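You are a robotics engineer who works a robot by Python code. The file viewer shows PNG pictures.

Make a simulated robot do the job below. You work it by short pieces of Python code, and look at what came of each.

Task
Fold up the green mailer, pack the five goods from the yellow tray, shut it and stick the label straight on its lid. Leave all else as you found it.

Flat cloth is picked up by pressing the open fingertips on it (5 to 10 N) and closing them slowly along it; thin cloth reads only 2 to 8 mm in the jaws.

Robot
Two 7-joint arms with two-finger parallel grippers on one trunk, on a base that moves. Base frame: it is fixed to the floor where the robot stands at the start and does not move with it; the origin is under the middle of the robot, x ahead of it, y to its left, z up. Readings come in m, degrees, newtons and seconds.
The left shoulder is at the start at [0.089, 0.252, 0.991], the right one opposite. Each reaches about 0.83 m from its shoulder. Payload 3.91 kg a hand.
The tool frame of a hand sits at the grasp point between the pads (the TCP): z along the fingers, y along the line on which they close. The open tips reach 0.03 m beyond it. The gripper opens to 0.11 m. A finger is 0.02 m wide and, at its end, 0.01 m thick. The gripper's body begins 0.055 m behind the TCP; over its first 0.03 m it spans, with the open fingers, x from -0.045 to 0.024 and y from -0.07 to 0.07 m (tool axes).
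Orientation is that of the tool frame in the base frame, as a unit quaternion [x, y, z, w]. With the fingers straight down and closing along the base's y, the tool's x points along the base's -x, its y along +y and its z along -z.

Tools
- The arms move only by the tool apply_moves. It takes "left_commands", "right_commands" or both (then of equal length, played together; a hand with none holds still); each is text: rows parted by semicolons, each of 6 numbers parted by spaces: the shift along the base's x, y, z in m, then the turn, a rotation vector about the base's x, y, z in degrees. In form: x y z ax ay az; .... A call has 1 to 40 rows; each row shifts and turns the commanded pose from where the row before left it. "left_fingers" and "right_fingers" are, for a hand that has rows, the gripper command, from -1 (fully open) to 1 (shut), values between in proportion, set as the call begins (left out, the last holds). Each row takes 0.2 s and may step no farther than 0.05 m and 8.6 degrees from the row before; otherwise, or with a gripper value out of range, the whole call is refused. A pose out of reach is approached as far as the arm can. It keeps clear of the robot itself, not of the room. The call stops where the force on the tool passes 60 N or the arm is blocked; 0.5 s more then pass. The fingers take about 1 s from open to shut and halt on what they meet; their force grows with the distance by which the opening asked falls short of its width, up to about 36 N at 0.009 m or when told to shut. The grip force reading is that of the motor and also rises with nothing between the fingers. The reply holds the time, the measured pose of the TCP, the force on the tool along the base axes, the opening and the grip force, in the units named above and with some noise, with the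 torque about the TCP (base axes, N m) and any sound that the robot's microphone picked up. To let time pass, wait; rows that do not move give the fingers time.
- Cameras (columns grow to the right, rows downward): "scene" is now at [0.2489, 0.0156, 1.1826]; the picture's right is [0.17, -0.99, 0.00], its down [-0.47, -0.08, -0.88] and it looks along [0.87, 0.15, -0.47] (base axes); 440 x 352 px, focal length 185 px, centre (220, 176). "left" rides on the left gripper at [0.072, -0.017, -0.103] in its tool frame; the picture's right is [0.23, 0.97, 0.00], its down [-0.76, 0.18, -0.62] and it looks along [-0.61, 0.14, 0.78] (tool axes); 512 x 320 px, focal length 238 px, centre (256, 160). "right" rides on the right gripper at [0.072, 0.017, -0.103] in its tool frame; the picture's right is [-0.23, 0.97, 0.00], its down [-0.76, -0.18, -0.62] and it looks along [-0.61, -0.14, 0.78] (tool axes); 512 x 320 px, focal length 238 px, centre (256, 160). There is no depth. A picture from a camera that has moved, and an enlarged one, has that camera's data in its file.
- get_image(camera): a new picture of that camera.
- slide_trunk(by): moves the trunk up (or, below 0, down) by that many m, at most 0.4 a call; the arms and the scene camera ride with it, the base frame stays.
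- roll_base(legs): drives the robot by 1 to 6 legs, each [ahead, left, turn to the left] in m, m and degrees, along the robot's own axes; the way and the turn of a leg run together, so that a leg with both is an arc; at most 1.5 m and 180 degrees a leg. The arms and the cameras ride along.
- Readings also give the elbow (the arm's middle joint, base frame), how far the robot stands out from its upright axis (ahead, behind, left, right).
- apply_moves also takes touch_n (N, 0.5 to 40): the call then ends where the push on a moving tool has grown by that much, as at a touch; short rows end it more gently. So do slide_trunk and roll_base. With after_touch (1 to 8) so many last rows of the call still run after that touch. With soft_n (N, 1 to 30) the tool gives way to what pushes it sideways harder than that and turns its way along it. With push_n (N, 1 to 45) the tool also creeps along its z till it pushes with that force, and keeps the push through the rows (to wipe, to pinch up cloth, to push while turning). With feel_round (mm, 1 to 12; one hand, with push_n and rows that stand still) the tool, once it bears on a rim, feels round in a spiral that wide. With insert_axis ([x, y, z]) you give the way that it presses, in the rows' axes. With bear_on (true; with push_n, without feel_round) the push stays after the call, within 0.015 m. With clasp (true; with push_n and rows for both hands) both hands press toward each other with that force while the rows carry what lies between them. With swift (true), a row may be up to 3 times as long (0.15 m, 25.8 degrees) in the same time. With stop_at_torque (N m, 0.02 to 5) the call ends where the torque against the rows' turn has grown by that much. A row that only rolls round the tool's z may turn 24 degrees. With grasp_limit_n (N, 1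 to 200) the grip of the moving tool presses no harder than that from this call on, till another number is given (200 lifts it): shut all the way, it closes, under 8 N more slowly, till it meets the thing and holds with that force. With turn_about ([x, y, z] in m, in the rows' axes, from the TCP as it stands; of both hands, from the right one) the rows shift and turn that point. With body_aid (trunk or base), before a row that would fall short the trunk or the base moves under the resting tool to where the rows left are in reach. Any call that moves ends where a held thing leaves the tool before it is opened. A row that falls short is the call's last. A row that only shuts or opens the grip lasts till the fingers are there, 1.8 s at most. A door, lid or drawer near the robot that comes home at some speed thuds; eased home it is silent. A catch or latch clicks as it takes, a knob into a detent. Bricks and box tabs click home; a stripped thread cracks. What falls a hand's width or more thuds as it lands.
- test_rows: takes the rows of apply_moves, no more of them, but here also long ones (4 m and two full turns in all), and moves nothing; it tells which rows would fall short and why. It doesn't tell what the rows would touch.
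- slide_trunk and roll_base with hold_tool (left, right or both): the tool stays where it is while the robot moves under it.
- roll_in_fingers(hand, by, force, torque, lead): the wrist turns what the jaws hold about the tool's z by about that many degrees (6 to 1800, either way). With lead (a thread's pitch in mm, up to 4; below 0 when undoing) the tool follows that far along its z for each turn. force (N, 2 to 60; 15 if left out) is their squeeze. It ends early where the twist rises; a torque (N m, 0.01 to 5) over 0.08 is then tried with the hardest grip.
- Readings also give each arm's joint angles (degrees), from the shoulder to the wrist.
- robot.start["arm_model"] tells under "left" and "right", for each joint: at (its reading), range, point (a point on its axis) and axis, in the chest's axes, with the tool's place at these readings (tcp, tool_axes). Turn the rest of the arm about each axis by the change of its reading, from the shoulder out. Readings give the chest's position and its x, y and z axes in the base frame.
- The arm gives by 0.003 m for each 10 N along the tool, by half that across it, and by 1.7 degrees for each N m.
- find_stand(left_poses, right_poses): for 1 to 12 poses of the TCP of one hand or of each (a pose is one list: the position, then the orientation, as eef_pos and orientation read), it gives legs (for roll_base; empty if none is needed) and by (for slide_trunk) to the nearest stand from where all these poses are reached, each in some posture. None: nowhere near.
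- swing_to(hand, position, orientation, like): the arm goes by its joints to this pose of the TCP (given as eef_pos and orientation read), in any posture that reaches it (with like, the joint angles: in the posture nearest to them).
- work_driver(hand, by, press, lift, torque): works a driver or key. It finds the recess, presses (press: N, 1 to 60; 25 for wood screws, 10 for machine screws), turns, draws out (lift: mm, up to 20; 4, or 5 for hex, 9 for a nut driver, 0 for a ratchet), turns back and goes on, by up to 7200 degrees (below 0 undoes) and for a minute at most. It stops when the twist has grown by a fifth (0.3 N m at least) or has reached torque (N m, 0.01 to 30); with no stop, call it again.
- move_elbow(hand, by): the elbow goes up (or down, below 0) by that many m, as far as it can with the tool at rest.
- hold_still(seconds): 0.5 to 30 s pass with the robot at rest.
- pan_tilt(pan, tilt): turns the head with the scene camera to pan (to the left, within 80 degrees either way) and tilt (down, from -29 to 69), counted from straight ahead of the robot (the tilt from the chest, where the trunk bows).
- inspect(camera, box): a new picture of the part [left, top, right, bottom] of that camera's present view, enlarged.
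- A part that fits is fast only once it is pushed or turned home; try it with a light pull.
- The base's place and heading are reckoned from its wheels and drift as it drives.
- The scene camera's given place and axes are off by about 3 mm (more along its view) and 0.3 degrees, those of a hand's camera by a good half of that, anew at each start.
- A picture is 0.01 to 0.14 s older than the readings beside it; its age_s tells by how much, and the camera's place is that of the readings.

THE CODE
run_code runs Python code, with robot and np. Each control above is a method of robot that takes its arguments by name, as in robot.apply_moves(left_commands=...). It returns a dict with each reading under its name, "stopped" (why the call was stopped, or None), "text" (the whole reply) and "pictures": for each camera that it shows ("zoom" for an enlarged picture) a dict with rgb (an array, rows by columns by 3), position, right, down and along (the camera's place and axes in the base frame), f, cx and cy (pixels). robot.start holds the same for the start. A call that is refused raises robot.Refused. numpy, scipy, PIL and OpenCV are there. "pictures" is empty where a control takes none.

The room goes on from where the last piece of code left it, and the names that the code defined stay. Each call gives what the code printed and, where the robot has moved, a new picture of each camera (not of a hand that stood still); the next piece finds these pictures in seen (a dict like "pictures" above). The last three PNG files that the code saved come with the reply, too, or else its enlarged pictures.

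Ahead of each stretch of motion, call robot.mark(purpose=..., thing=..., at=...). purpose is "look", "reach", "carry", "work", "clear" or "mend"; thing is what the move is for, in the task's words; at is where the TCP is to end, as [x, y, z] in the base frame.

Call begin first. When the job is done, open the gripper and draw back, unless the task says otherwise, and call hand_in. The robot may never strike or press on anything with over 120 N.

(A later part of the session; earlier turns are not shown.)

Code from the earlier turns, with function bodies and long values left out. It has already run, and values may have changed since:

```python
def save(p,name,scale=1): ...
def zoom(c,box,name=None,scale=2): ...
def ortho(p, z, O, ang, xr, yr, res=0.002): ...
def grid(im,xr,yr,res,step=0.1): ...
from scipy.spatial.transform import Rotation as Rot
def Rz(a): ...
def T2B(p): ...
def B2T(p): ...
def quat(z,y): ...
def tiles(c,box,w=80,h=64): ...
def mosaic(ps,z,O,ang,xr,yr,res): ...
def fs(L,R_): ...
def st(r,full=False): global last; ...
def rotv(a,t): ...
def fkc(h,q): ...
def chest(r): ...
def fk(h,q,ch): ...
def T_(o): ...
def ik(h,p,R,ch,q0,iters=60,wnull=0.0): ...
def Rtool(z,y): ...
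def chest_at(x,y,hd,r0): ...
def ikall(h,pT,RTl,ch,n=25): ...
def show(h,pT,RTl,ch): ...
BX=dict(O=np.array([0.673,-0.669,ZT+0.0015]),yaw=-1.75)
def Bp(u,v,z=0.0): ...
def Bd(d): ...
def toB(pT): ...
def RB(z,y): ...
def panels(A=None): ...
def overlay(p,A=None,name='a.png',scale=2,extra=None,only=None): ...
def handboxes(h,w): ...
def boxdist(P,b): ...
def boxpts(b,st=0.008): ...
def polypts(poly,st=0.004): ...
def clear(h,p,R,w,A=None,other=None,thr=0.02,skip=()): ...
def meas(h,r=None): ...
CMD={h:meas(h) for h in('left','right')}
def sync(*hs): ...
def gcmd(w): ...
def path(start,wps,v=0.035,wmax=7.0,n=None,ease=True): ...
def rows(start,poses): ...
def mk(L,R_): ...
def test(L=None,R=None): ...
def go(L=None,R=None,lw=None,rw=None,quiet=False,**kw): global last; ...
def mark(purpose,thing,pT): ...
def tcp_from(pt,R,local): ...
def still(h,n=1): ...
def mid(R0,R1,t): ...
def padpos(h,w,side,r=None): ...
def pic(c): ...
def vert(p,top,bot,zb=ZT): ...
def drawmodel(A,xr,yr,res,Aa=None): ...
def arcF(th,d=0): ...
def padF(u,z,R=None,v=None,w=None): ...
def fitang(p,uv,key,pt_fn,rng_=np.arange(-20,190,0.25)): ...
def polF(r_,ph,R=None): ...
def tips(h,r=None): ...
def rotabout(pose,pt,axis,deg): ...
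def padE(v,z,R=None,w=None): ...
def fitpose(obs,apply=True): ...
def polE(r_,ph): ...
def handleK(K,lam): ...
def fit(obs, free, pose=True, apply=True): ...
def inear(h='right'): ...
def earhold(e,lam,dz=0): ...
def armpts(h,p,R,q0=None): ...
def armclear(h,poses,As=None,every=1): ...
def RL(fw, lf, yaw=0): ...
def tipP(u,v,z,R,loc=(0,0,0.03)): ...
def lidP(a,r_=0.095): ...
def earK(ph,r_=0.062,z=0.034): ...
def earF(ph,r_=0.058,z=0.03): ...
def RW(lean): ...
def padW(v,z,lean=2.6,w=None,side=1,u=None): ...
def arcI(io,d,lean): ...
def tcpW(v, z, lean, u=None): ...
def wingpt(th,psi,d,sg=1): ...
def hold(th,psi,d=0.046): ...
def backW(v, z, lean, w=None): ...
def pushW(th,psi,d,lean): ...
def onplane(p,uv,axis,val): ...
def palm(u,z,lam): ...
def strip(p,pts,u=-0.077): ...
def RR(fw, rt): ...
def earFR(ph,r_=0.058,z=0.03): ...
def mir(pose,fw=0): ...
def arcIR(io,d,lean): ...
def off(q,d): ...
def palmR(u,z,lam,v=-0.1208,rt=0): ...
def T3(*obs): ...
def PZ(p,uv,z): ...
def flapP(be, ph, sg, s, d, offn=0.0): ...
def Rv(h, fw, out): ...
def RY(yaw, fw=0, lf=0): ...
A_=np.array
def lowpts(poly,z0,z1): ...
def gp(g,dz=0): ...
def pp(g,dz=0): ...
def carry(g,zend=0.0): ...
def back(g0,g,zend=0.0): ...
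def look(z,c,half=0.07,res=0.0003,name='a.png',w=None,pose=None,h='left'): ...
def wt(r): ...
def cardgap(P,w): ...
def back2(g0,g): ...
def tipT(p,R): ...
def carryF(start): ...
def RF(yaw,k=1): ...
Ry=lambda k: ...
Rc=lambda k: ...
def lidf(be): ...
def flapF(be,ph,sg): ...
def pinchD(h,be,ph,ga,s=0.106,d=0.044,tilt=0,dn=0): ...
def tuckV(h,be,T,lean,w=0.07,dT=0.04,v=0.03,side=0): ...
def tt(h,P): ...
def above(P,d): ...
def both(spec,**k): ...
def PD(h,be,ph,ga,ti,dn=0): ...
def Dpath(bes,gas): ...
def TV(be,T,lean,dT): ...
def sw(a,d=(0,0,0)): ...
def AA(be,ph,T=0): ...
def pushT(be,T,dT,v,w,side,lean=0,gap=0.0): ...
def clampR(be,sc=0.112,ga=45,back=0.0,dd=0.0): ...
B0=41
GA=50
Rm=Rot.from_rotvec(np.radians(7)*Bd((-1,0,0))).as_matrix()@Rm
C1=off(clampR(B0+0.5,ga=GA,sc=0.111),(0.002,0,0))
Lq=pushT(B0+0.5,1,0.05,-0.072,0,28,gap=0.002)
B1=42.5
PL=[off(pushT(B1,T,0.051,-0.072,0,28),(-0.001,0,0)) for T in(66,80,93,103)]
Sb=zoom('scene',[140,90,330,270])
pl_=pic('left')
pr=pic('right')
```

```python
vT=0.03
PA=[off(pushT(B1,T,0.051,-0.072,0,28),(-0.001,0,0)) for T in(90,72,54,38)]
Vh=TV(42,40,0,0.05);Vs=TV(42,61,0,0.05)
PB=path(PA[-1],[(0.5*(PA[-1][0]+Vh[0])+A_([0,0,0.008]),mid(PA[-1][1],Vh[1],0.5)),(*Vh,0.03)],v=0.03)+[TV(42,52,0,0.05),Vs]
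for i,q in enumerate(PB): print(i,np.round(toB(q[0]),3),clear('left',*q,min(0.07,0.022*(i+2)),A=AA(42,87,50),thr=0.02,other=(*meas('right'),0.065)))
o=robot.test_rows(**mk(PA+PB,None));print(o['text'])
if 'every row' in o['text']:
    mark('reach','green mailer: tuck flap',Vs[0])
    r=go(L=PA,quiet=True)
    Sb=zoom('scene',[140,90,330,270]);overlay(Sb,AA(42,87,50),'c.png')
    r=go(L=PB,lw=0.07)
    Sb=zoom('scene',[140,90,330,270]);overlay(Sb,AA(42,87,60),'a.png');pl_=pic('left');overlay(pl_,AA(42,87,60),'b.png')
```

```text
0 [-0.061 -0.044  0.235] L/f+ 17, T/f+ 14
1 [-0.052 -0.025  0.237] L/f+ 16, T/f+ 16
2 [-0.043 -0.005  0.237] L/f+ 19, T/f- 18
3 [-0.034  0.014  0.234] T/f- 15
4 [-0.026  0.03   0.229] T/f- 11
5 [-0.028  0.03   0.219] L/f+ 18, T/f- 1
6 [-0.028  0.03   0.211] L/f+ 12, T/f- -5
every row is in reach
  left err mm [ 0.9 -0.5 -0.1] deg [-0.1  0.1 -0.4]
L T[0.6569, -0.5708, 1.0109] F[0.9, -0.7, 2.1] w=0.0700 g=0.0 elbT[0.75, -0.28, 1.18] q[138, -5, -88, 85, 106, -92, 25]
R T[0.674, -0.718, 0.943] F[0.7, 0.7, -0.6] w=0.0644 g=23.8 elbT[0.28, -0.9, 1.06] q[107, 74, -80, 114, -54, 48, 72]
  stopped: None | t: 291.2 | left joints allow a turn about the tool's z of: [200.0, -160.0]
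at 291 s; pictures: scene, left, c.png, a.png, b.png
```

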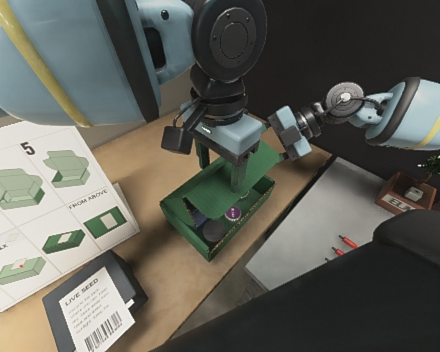

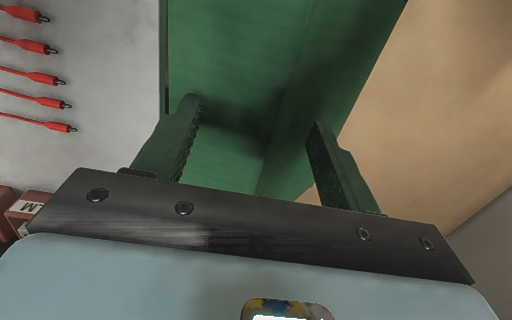

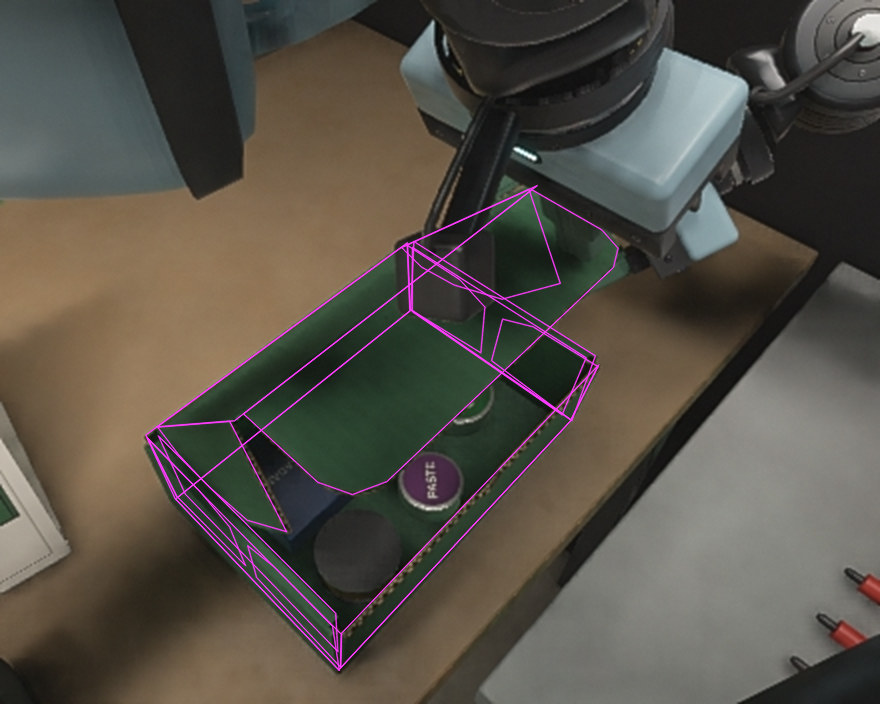

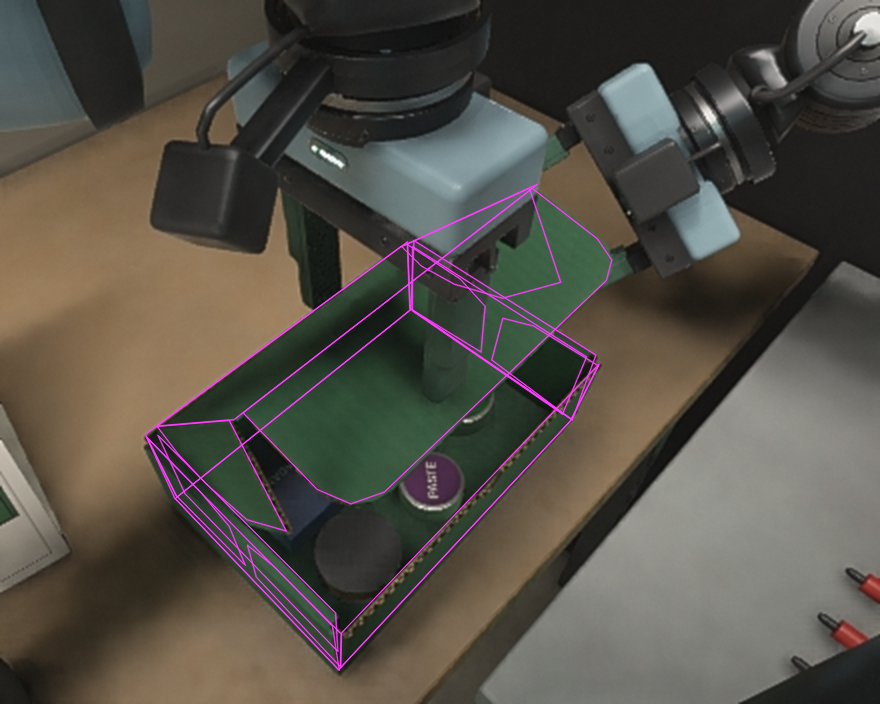

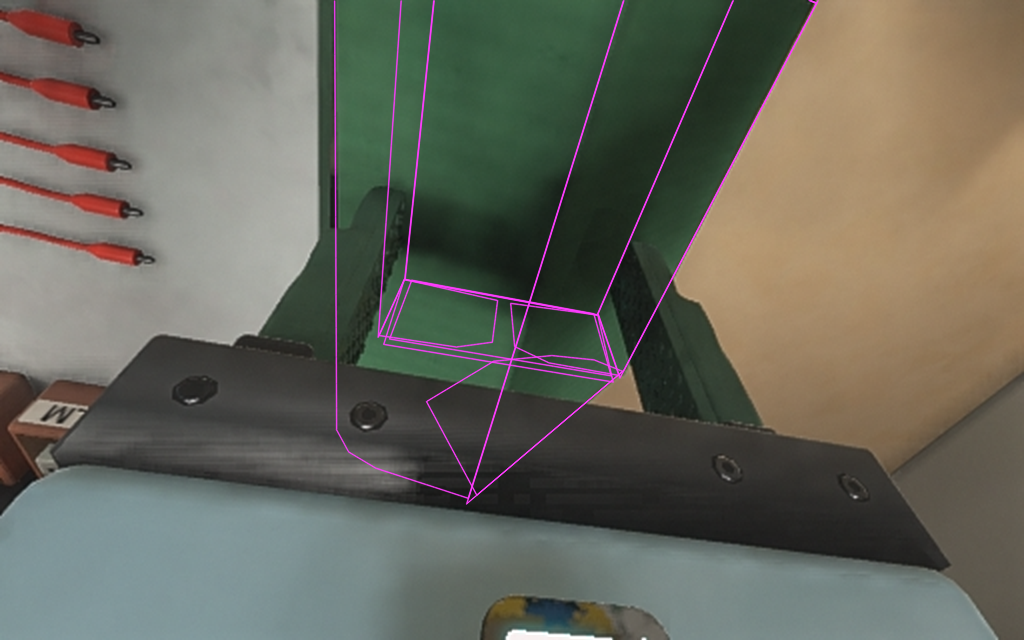

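```python
p,R=CMD['right'];Rb0=RR(-4,14)
Rbr=Rz(-1.2)@RR(-7,20);BR=tipP(0.0965,-0.008,0.042,Rbr)
PR1=[(p,R)]+path((p,R),[(p-R[:,2]*0.04,R,0.022),(Bp(0.045,-0.18,0.19),Rm),(Bp(0.115,-0.18,0.16),mid(Rm,Rb0,0.75))],v=0.04,wmax=7.3)
PR2=path(PR1[-1],[(Bp(0.135,-0.13,0.115),Rb0),(BR[0]+Bd((0.022,-0.04,0.014)),Rbr),(BR[0]+Bd((0.010,-0.003,0.002)),Rbr,0.025),(*BR,0.008)],v=0.04)
othL=(*meas('left'),0.07)
for i,q in enumerate(PR1+PR2): print(i,np.round((q[0]-q[1][:,2]*0.24)[1],3),clear('right',*q,0.085 if i<len(PR1) else 0.11,A=AA(42,87,58),thr=0.02,other=othL))
test(R=PR1+PR2);armclear('right',PR1+PR2,As=[AA(42,87,58)]*40,every=3)
for s_ in(-1,1): print(np.round(toB(BR[0]+BR[1]@A_([-0.01,s_*0.06,0.028])),4))
```

```text
0 -0.876 FR/f+ 19, L/f- 14, DR/F+ 8, SR/f+ 15, IR/f+ 11
1 -0.888 L/f- 12, DR/f+ 10, SR/f+ 19, IR/f+ 19
2 -0.899 L/f- 13, DR/f+ 9
3 -0.906 L/f- 18, DR/f+ 14
4 -0.912 
5 -0.915 
6 -0.915 
7 -0.911 
8 -0.904 
9 -0.895 
10 -0.889 
11 -0.881 
12 -0.873 
13 -0.863 
14 -0.854 
15 -0.825 
16 -0.793 
17 -0.768 
18 -0.744 
19 -0.721 K/f+ 18, L/F+ 20
20 -0.702 K/f+ 12, L/F+ 14, DR/F+ 19
21 -0.698 K/f+ 7, L/F+ 8, DR/rail 16, table/f+ 19.5
22 -0.697 base/f+ 20, K/f+ 1, L/F+ 3, DR/rail 12, hand/wrist 45, table/f+ 18.7
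TEST 0 23 every row is in reach
   arm 0 e0 elb [ 0.28 -0.9   1.06] [107  74 -80 113 -53  48  72] {}
   arm 3 e0 elb [ 0.26 -0.9   1.07] [109  77 -77 111 -50  57  68] {}
   arm 6 e0 elb [ 0.33 -0.9   1.08] [115  66 -76  97 -56  74  58] {}
   arm 9 e0 elb [ 0.41 -0.88  1.09] [121  52 -78  82 -64  88  45] {}
   arm 12 e0 elb [ 0.47 -0.85  1.1 ] [122  40 -81  67 -70  95  26] {}
   arm 15 e0 elb [ 0.52 -0.81  1.09] [121  29 -84  57 -76  96  11] {}
   arm 18 e0 elb [ 0.53 -0.8   1.06] [116  26 -85  67 -75  91  19] {'L': 32, 'T': 35, 'DR': 36}
   arm 21 e0 elb [ 0.53 -0.8   1.05] [114  26 -85  78 -75  87  28] {'L': 5, 'T': 7, 'DR': 9}
   arm 22 e0 elb [ 0.52 -0.8   1.05] [114  27 -86  79 -76  86  29] {'L': 4, 'T': 6, 'DR': 8}
[0.0905 0.0478 0.0655]
[ 0.0831 -0.0648  0.0247]
at 291 s; pictures: scene
```

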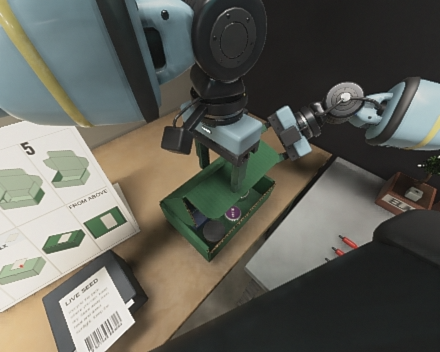

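```python
Rbr=Rz(1.0)@RR(-7,18);BR=tipP(0.0968,-0.008,0.044,Rbr)
PR2=path(PR1[-1],[(Bp(0.135,-0.13,0.115),Rb0),(BR[0]+Bd((0.022,-0.04,0.014)),Rbr),(BR[0]+Bd((0.010,-0.003,0.002)),Rbr,0.025),(*BR,0.008)],v=0.04)
ks=np.clip(np.arange(1,len(PR2)+1)/6,0,1);st2=[(42+10*k,61+4*k,3*k,0.05) for k in ks];PL2=[TV(*a) for a in st2]
for s_ in(-1,1): print(np.round(toB(BR[0]+BR[1]@A_([-0.01,s_*0.06,0.028])),4))
o=robot.test_rows(**mk([CMD['left']]*len(PR1)+PL2,PR1+PR2));print(o['text'])
if 'every row' in o['text']:
    mark('reach','green mailer: back wall, to brace the box',BR[0])
    r=go(R=PR1,rw=0.085)
    Sb=zoom('scene',[140,90,330,270]);overlay(Sb,AA(42,87,58),'c.png')
    if 'out of reach' not in r['text']:
        r=go(L=PL2,R=PR2,rw=0.11)
        Sb=zoom('scene',[140,90,330,270]);overlay(Sb,AA(52,87,64),'a.png');pr=pic('right');overlay(pr,AA(52,87,64),'b.png')
```

```text
[0.0884 0.0483 0.0655]
[ 0.0859 -0.0659  0.0287]
every row is in reach
  right err mm [-1.7  1.4 -0.3] deg [ 0.3 -0.1 -0. ]
L T[0.657, -0.5707, 1.0107] F[-0.9, 0.6, 1.6] w=0.0699 g=0.2 elbT[0.75, -0.28, 1.18] q[137, -5, -88, 86, 106, -92, 25]
R T[0.8031, -0.7751, 0.9597] F[0.8, 0.3, -1.1] w=0.0850 g=0.1 elbT[0.5, -0.82, 1.1] q[122, 33, -83, 59, -74, 98, 14]
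  stopped: None | t: 294.9 | right joints allow a turn about the tool's z of: [160.0, -180.0]
  left err mm [ 0.4 -1.3  0.6] deg [ 0.1  0.1 -0.2]
  right err mm [-1.2 -0.9 -1.4] deg [-0.3 -0.3 -0.3]
L T[0.6391, -0.5721, 0.9818] F[-1.1, -0.3, 1.5] w=0.0699 g=0.1 elbT[0.75, -0.29, 1.17] q[136, -7, -90, 89, 103, -90, 30]
R T[0.7847, -0.615, 0.8709] F[0.1, -0.6, 0.0] w=0.1098 g=0.2 elbT[0.53, -0.8, 1.06] q[115, 26, -88, 80, -76, 87, 28]
  stopped: None | t: 296.9 | left joints allow a turn about the tool's z of: [200.0, -150.0] | right joints allow a turn about the tool's z of: [150.0, -200.0]
at 297 s; pictures: scene, right, left, c.png, a.png, b.png
```

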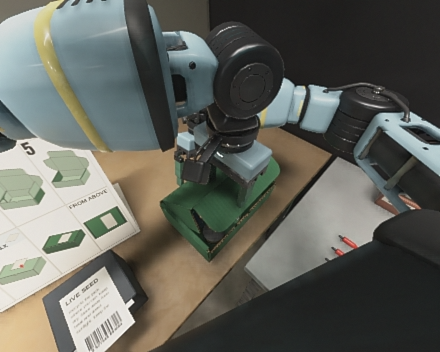

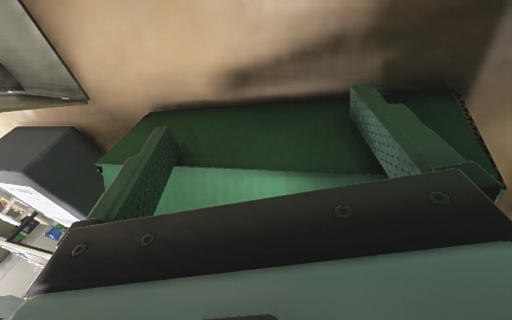

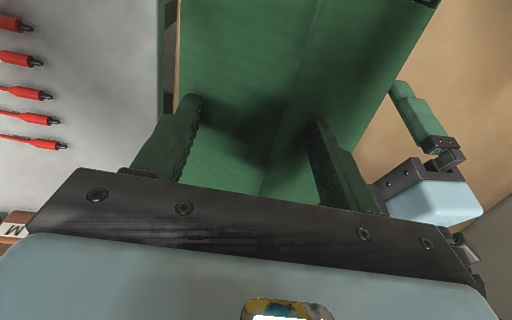

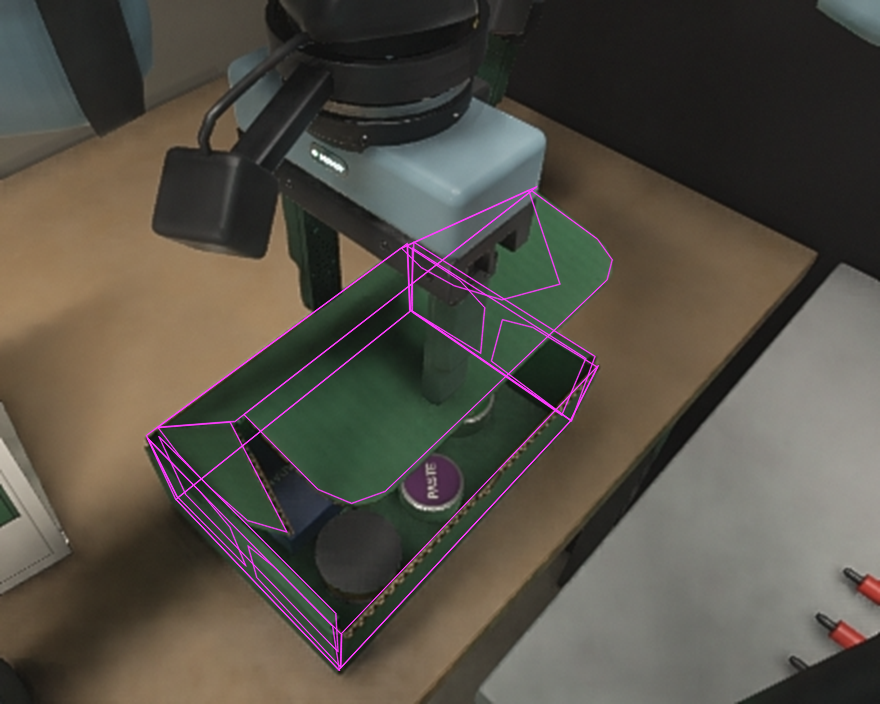

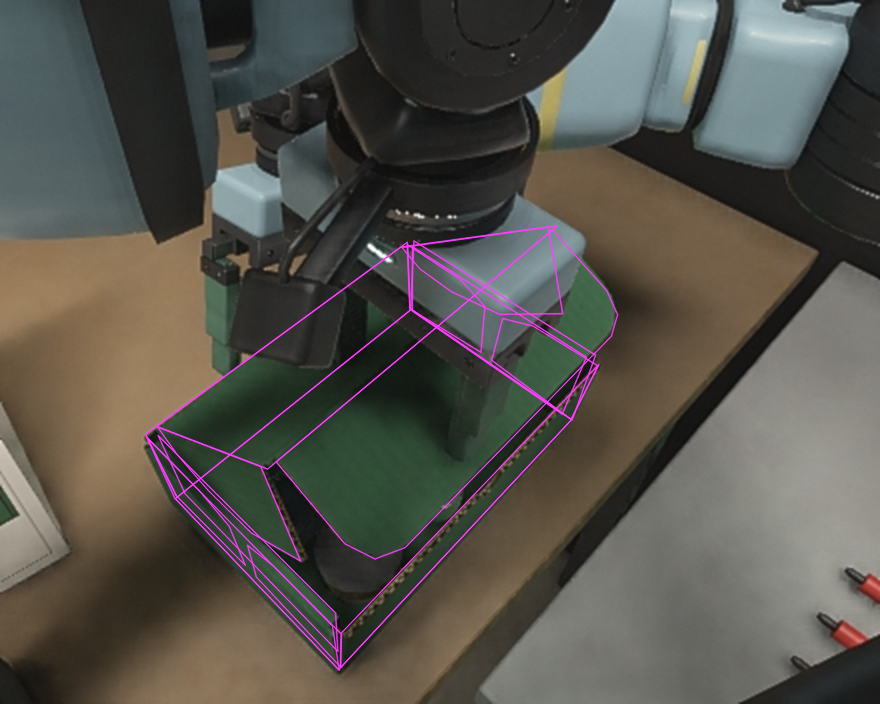

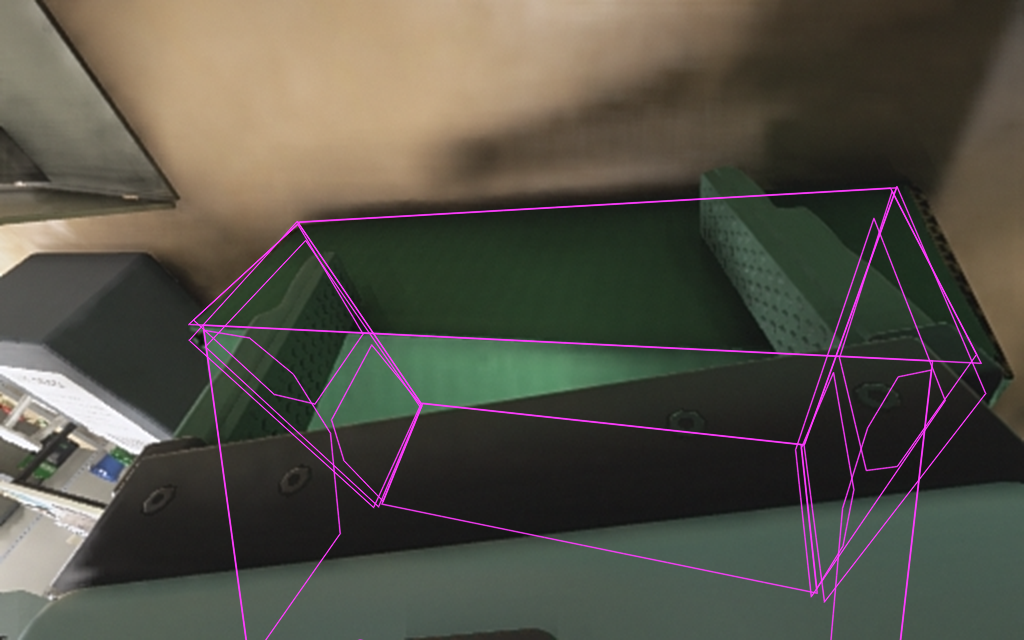

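```python
S3=[(53,73,8,.051),(55,84,12,.051),(57,94,13.5,.05),(59.5,102,13.5,.048),(62.5,104,14,.046)]
P3=[TV(*a) for a in S3]
o=robot.test_rows(**mk(P3,None));print(o['text'])
if 'every row' in o['text']:
    mark('work','green mailer: lead the tuck flap inside the front wall',TV(71,101,17,.039)[0])
    r=go(L=P3+[P3[-1]])
    Sb=zoom('scene',[170,150,310,270]);overlay(Sb,AA(62.5,87,103),'a.png');pl_=pic('left');overlay(pl_,AA(62.5,87,103),'b.png')
```

```text
every row is in reach
  left err mm [ 0.5 -1.9  2. ] deg [ 0.1  0.2 -0.3]
L T[0.6479, -0.5725, 0.9393] F[-3.7, 0.1, 4.4] w=0.0704 g=1.8 elbT[0.74, -0.3, 1.17] q[137, -10, -98, 92, 94, -87, 35]
R T[0.7854, -0.6145, 0.8722] F[2.1, 0.7, 0.6] w=0.1097 g=0.1 elbT[0.53, -0.8, 1.06] q[115, 26, -88, 79, -76, 87, 28]
  stopped: None | t: 298.5 | left joints allow a turn about the tool's z of: [200.0, -70.0]
at 298 s; pictures: scene, left, a.png, b.png
```

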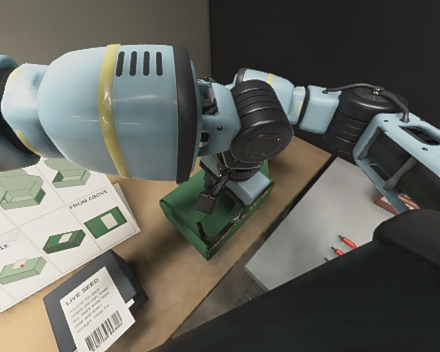

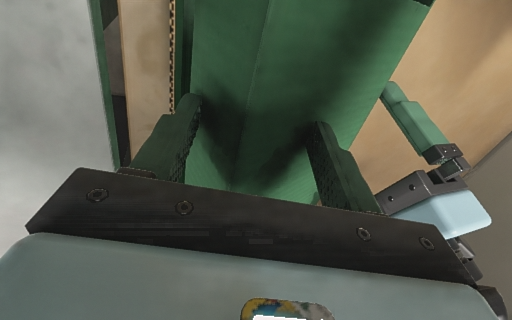

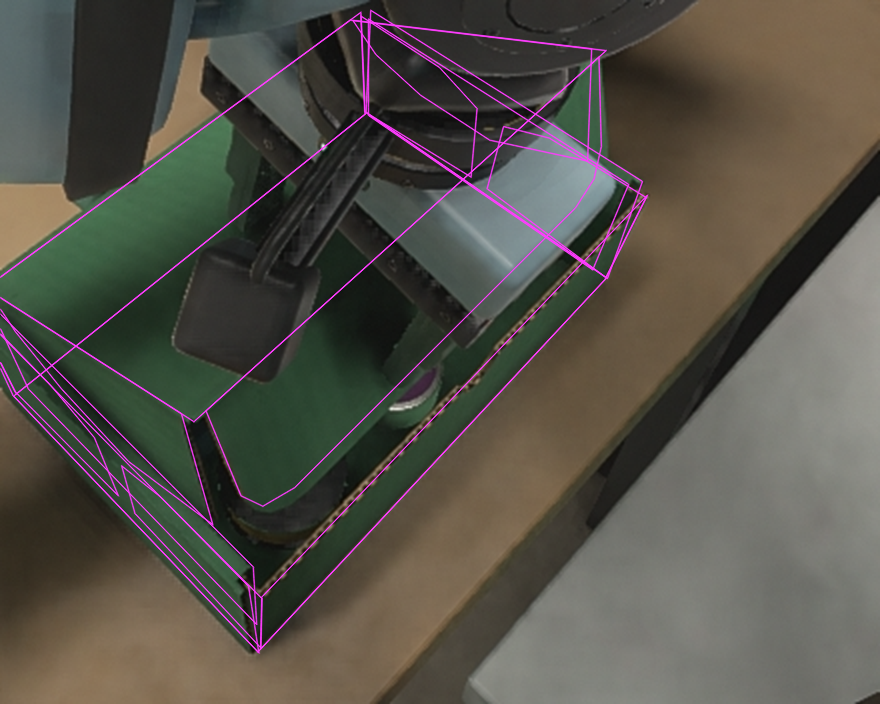

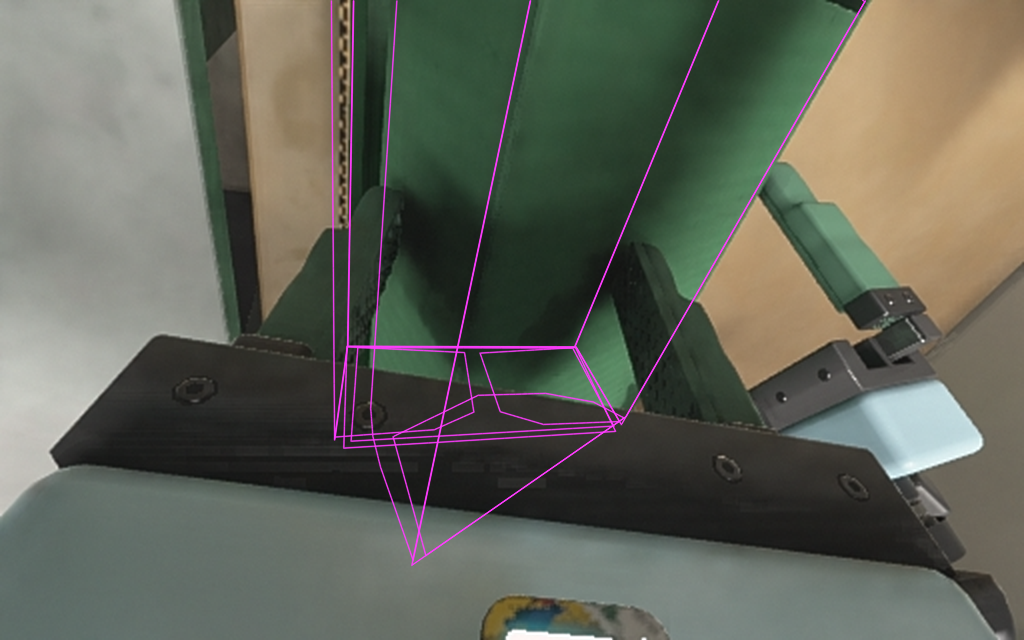

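```python
def lidP(be,sL,lean,w=0.07):
    H,es,n=lidf(be);R=Rz(BX['yaw'])@Rot.from_euler('Y',-lean,degrees=True).as_matrix()@Rtool((0,0,-1),(1,0,0))
    return (tcp_from(Bp(*(H+sL*es-0.0074*n+A_([0,vT,0]))),R,(0,w/2+0.005,0.025)),R)
def tips(P_): return [toB(P_[0]+P_[1]@A_([0,s_*0.04,0.025])) for s_ in(-1,1)]
for a in((62.5,104,14,.046),(66,103,15,.043),(70,101,16.5,.040)):
    H,es,n=lidf(a[0]);f,b=tips(TV(*a));print(a,'lid finger s %.4f gap %.4f'%((b-H)@es,-(b-H)@n-0.0074),'front',np.round(f,4))
S4_=[(73.5,.087,13),(77,.090,8.5),(81,.092,3.5),(85,.093,-0.5),(88,.093,-3),(90,.093,-4)]
for a in S4_:
    H,es,n=lidf(a[0]);C=H+0.155*es;f,b=tips(lidP(*a))
    # tuck resting with its edge on the front wall
    ang=np.degrees(np.arcsin(np.clip((C[0]+0.081)/0.067,-1,1)));face=C[0]-(C[2]-f[2])*np.tan(np.radians(ang))-0.0014
    print(a,'front tip',np.round(f,4),'corner',np.round(C,4),'gap to tuck %.4f'%(face-(f[0]+0.005)),'above wall %.4f'%(f[2]-0.005-0.0755))
P4=[TV(66,103,15,.043),TV(70,101,16.5,.040)]+[lidP(*a) for a in S4_]
test(L=P4)
for P_ in P4[-3:]: print(clear('left',*P_,0.07,A=AA(90,88,88),other=(*meas('right'),0.11),thr=0.004))
```

```text
(62.5, 104, 14, 0.046) lid finger s 0.0911 gap -0.0008 front [-0.0696  0.03    0.1034]
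(66, 103, 15, 0.043) lid finger s 0.0904 gap -0.0006 front [-0.0713  0.03    0.097 ]
(70, 101, 16.5, 0.04) lid finger s 0.0903 gap -0.0005 front [-0.0734  0.03    0.0895]
(73.5, 0.087, 13) front tip [-0.0735  0.03    0.0886] corner [-0.0628  0.      0.1188] gap to tuck -0.0043 above wall 0.0081
(77, 0.09, 8.5) front tip [-0.0793  0.03    0.0904] corner [-0.0652  0.      0.1097] gap to tuck 0.0031 above wall 0.0099
(81, 0.092, 3.5) front tip [-0.0838  0.03    0.0916] corner [-0.0673  0.      0.099 ] gap to tuck 0.0085 above wall 0.0111
(85, 0.093, -0.5) front tip [-0.0862  0.03    0.091 ] corner [-0.0686  0.      0.0883] gap to tuck 0.0117 above wall 0.0105
(88, 0.093, -3) front tip [-0.0868  0.03    0.0896] corner [-0.0691  0.      0.0802] gap to tuck 0.0130 above wall 0.0091
(90, 0.093, -4) front tip [-0.087   0.03    0.0878] corner [-0.0692  0.      0.0748] gap to tuck 0.0137 above wall 0.0073
TEST 8 0 every row is in reach

hand/wrist 49
L/f+ 2, hand/wrist 46
at 298 s; pictures: scene
```

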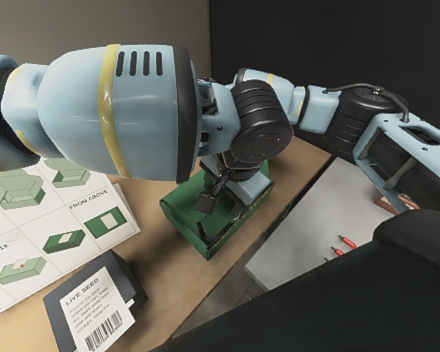

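```python
S4_=[(73.5,.0903,13),(77,.0905,8.5),(81,.091,3.5),(85,.091,-0.5),(88,.091,-2.5),(90,.091,-3.5)]
P4=[TV(66,103,15,.043),TV(70,101,16.5,.040)]+[lidP(*a) for a in S4_]
mark('work','green mailer: shut the lid',P4[-1][0])
r=go(L=P4+[P4[-1]]*2)
Sb=zoom('scene',[150,140,310,270]);overlay(Sb,AA(89,88,83),'a.png');pl_=pic('left');overlay(pl_,AA(89,88,83),'b.png');save(pic('right'),'c.png',2)
```

```text
left err mm [ 0.8 -0.3 -0.3] deg [-0.3 -0.7 -0.3]
L T[0.6414, -0.5711, 0.9093] F[1.4, -1.3, 3.7] w=0.0700 g=1.1 elbT[0.76, -0.28, 1.11] q[125, -5, -93, 90, 97, -85, 28]
R T[0.7855, -0.6148, 0.8719] F[0.1, 0.3, -0.4] w=0.1098 g=0.0 elbT[0.53, -0.8, 1.06] q[115, 26, -88, 79, -76, 87, 28]
  stopped: None | t: 300.7 | left_mean force: [1.44, 1.1, 3.72] | right_mean force: [0.1, -0.02, -0.45] | left joints allow a turn about the tool's z of: [200.0, -150.0]
at 301 s; pictures: scene, left, a.png, b.png, c.png
```

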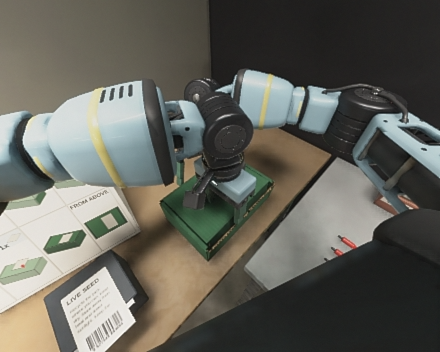

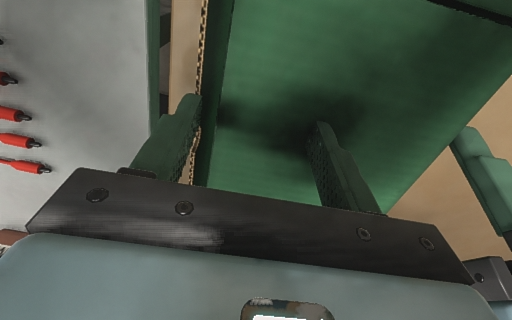

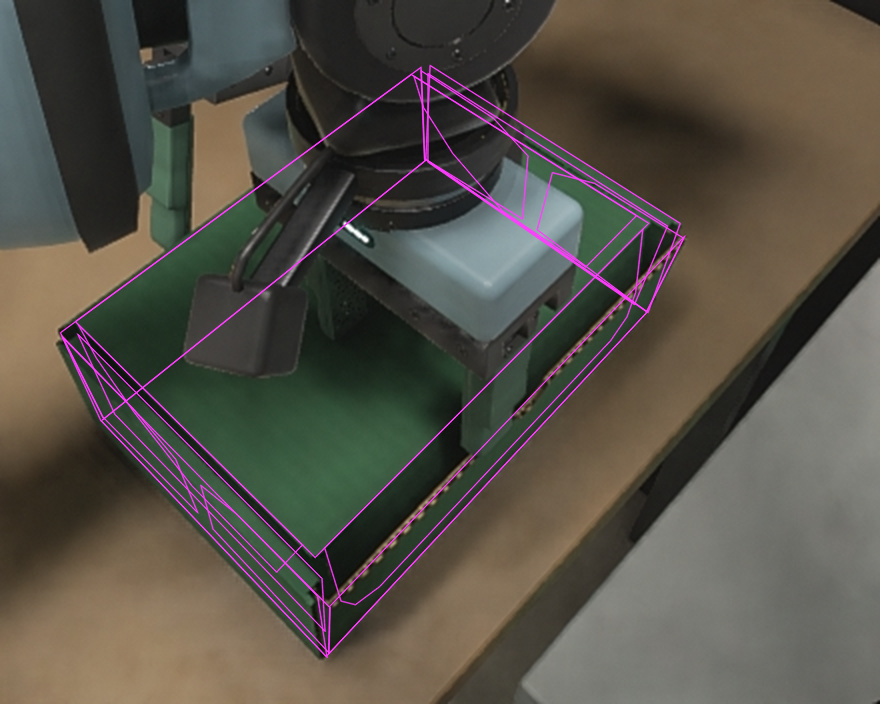

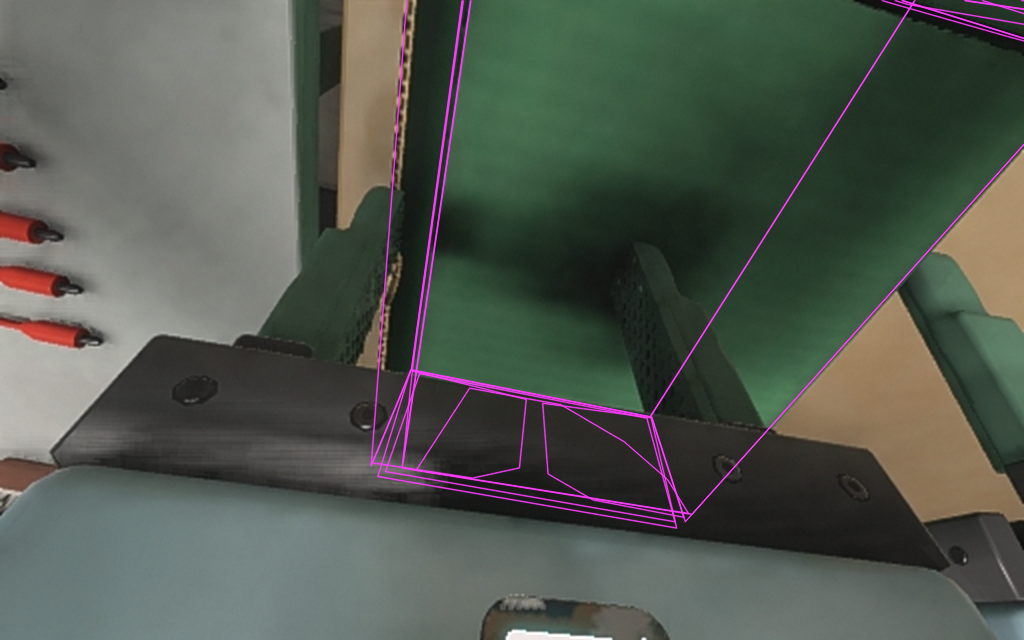

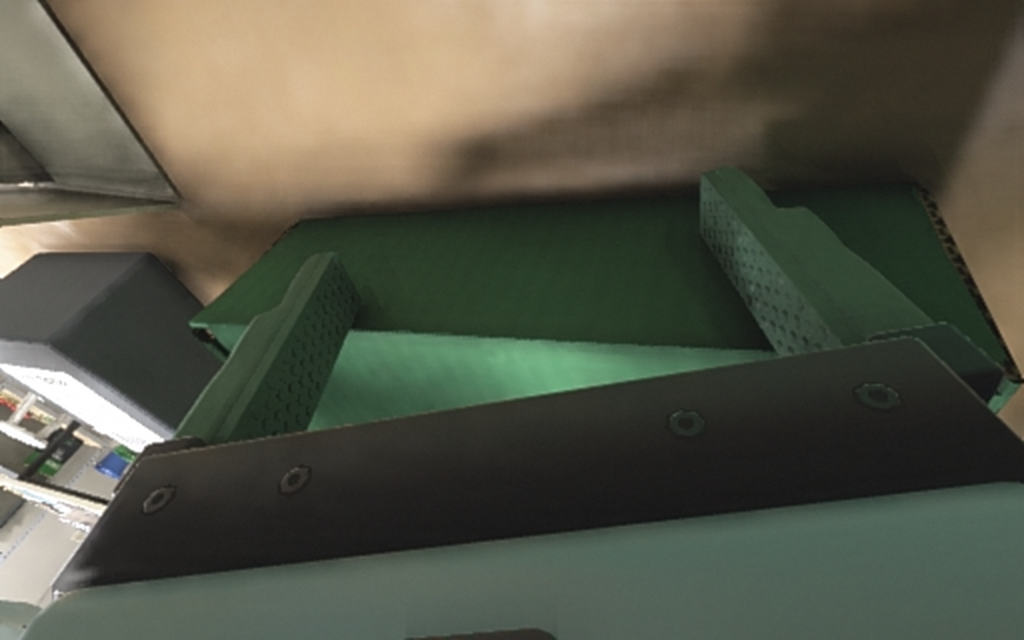

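```python
p,R=CMD['left']
r=go(L=[(p+A_([0,0,-d]),R) for d in(0.002,0.004,0.0055,0.007)],touch_n=7)
print(np.round(tips(meas('left')),4))
pl_=pic('left');overlay(pl_,AA(91,88,83),'b.png')
```

```text
left err mm [ 0.9 -1.6  2.9] deg [-0.4 -0.9 -0.3]
L T[0.6415, -0.5724, 0.9055] F[1.8, -0.3, 4.9] w=0.0699 g=0.1 elbT[0.77, -0.29, 1.11] q[125, -5, -93, 90, 97, -85, 28]
R T[0.7854, -0.6147, 0.8719] F[0.3, 0.5, 0.5] w=0.1098 g=0.0 elbT[0.53, -0.8, 1.06] q[115, 26, -88, 79, -76, 87, 28]
  stopped: None | t: 301.7 | left joints allow a turn about the tool's z of: [200.0, -140.0]
[[-0.0839  0.0284  0.0824]
 [-0.004   0.028   0.0787]]
at 302 s; pictures: scene, left, b.png
```

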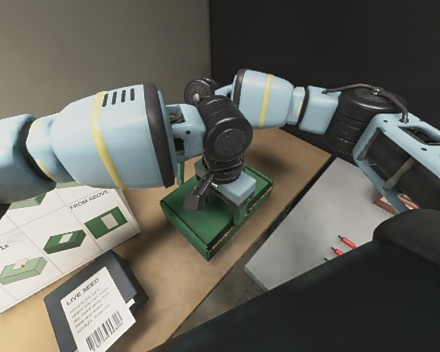

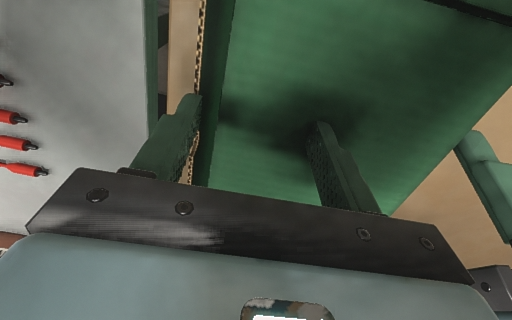

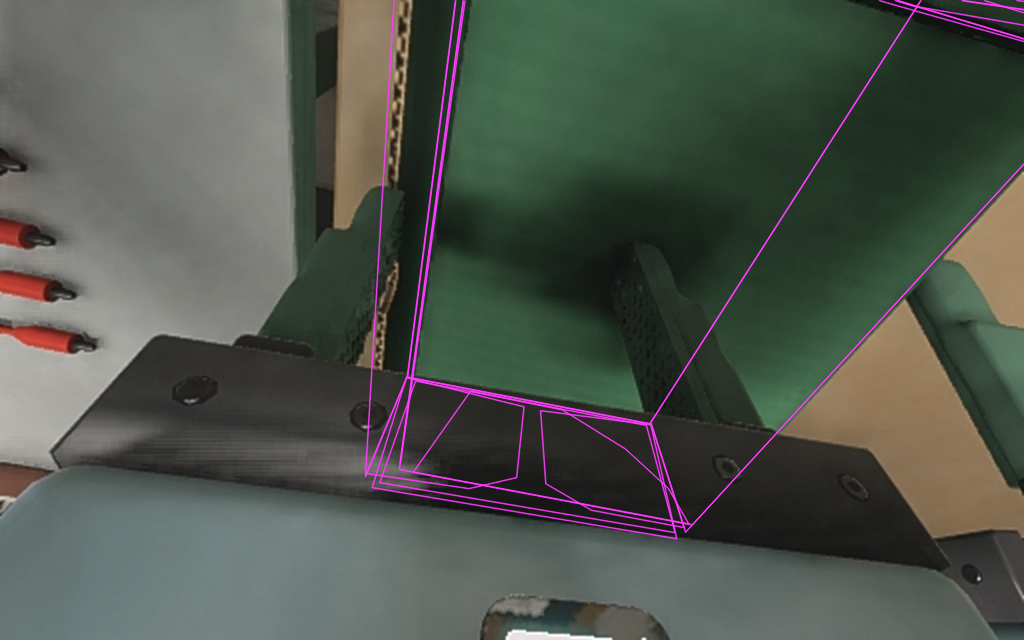

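```python
p,R=CMD['left']
mark('clear','green mailer: lid',p+A_([0,0,0.02]))
r=go(L=[(p+A_([0,0,d]),R) for d in(0.005,0.012,0.02,0.02,0.02)])
print(np.round(tips(meas('left')),4))
Sb=zoom('scene',[150,140,310,270]);overlay(Sb,AA(90,88,83),'a.png');pl_=pic('left');overlay(pl_,AA(90,88,83),'b.png');zoom('scene',[180,205,240,265],'c.png')
```

```text
left err mm [ 0.3 -0.4  0. ] deg [ 0.  -0.1 -0.2]
L T[0.641, -0.5711, 0.9226] F[0.0, -0.4, -0.9] w=0.0697 g=0.0 elbT[0.76, -0.29, 1.12] q[126, -5, -92, 89, 98, -87, 28]
R T[0.7855, -0.6148, 0.8719] F[0.6, -0.0, 0.4] w=0.1098 g=0.1 elbT[0.53, -0.8, 1.06] q[115, 26, -88, 79, -76, 87, 28]
  stopped: None | t: 302.8 | left_mean force: [-0.13, -0.37, 0.25] | right_mean force: [0.18, -0.09, -0.07] | left joints allow a turn about the tool's z of: [200.0, -150.0]
[[-0.0847  0.0297  0.1   ]
 [-0.0048  0.0295  0.0953]]
at 303 s; pictures: scene, left, a.png, b.png, c.png
```

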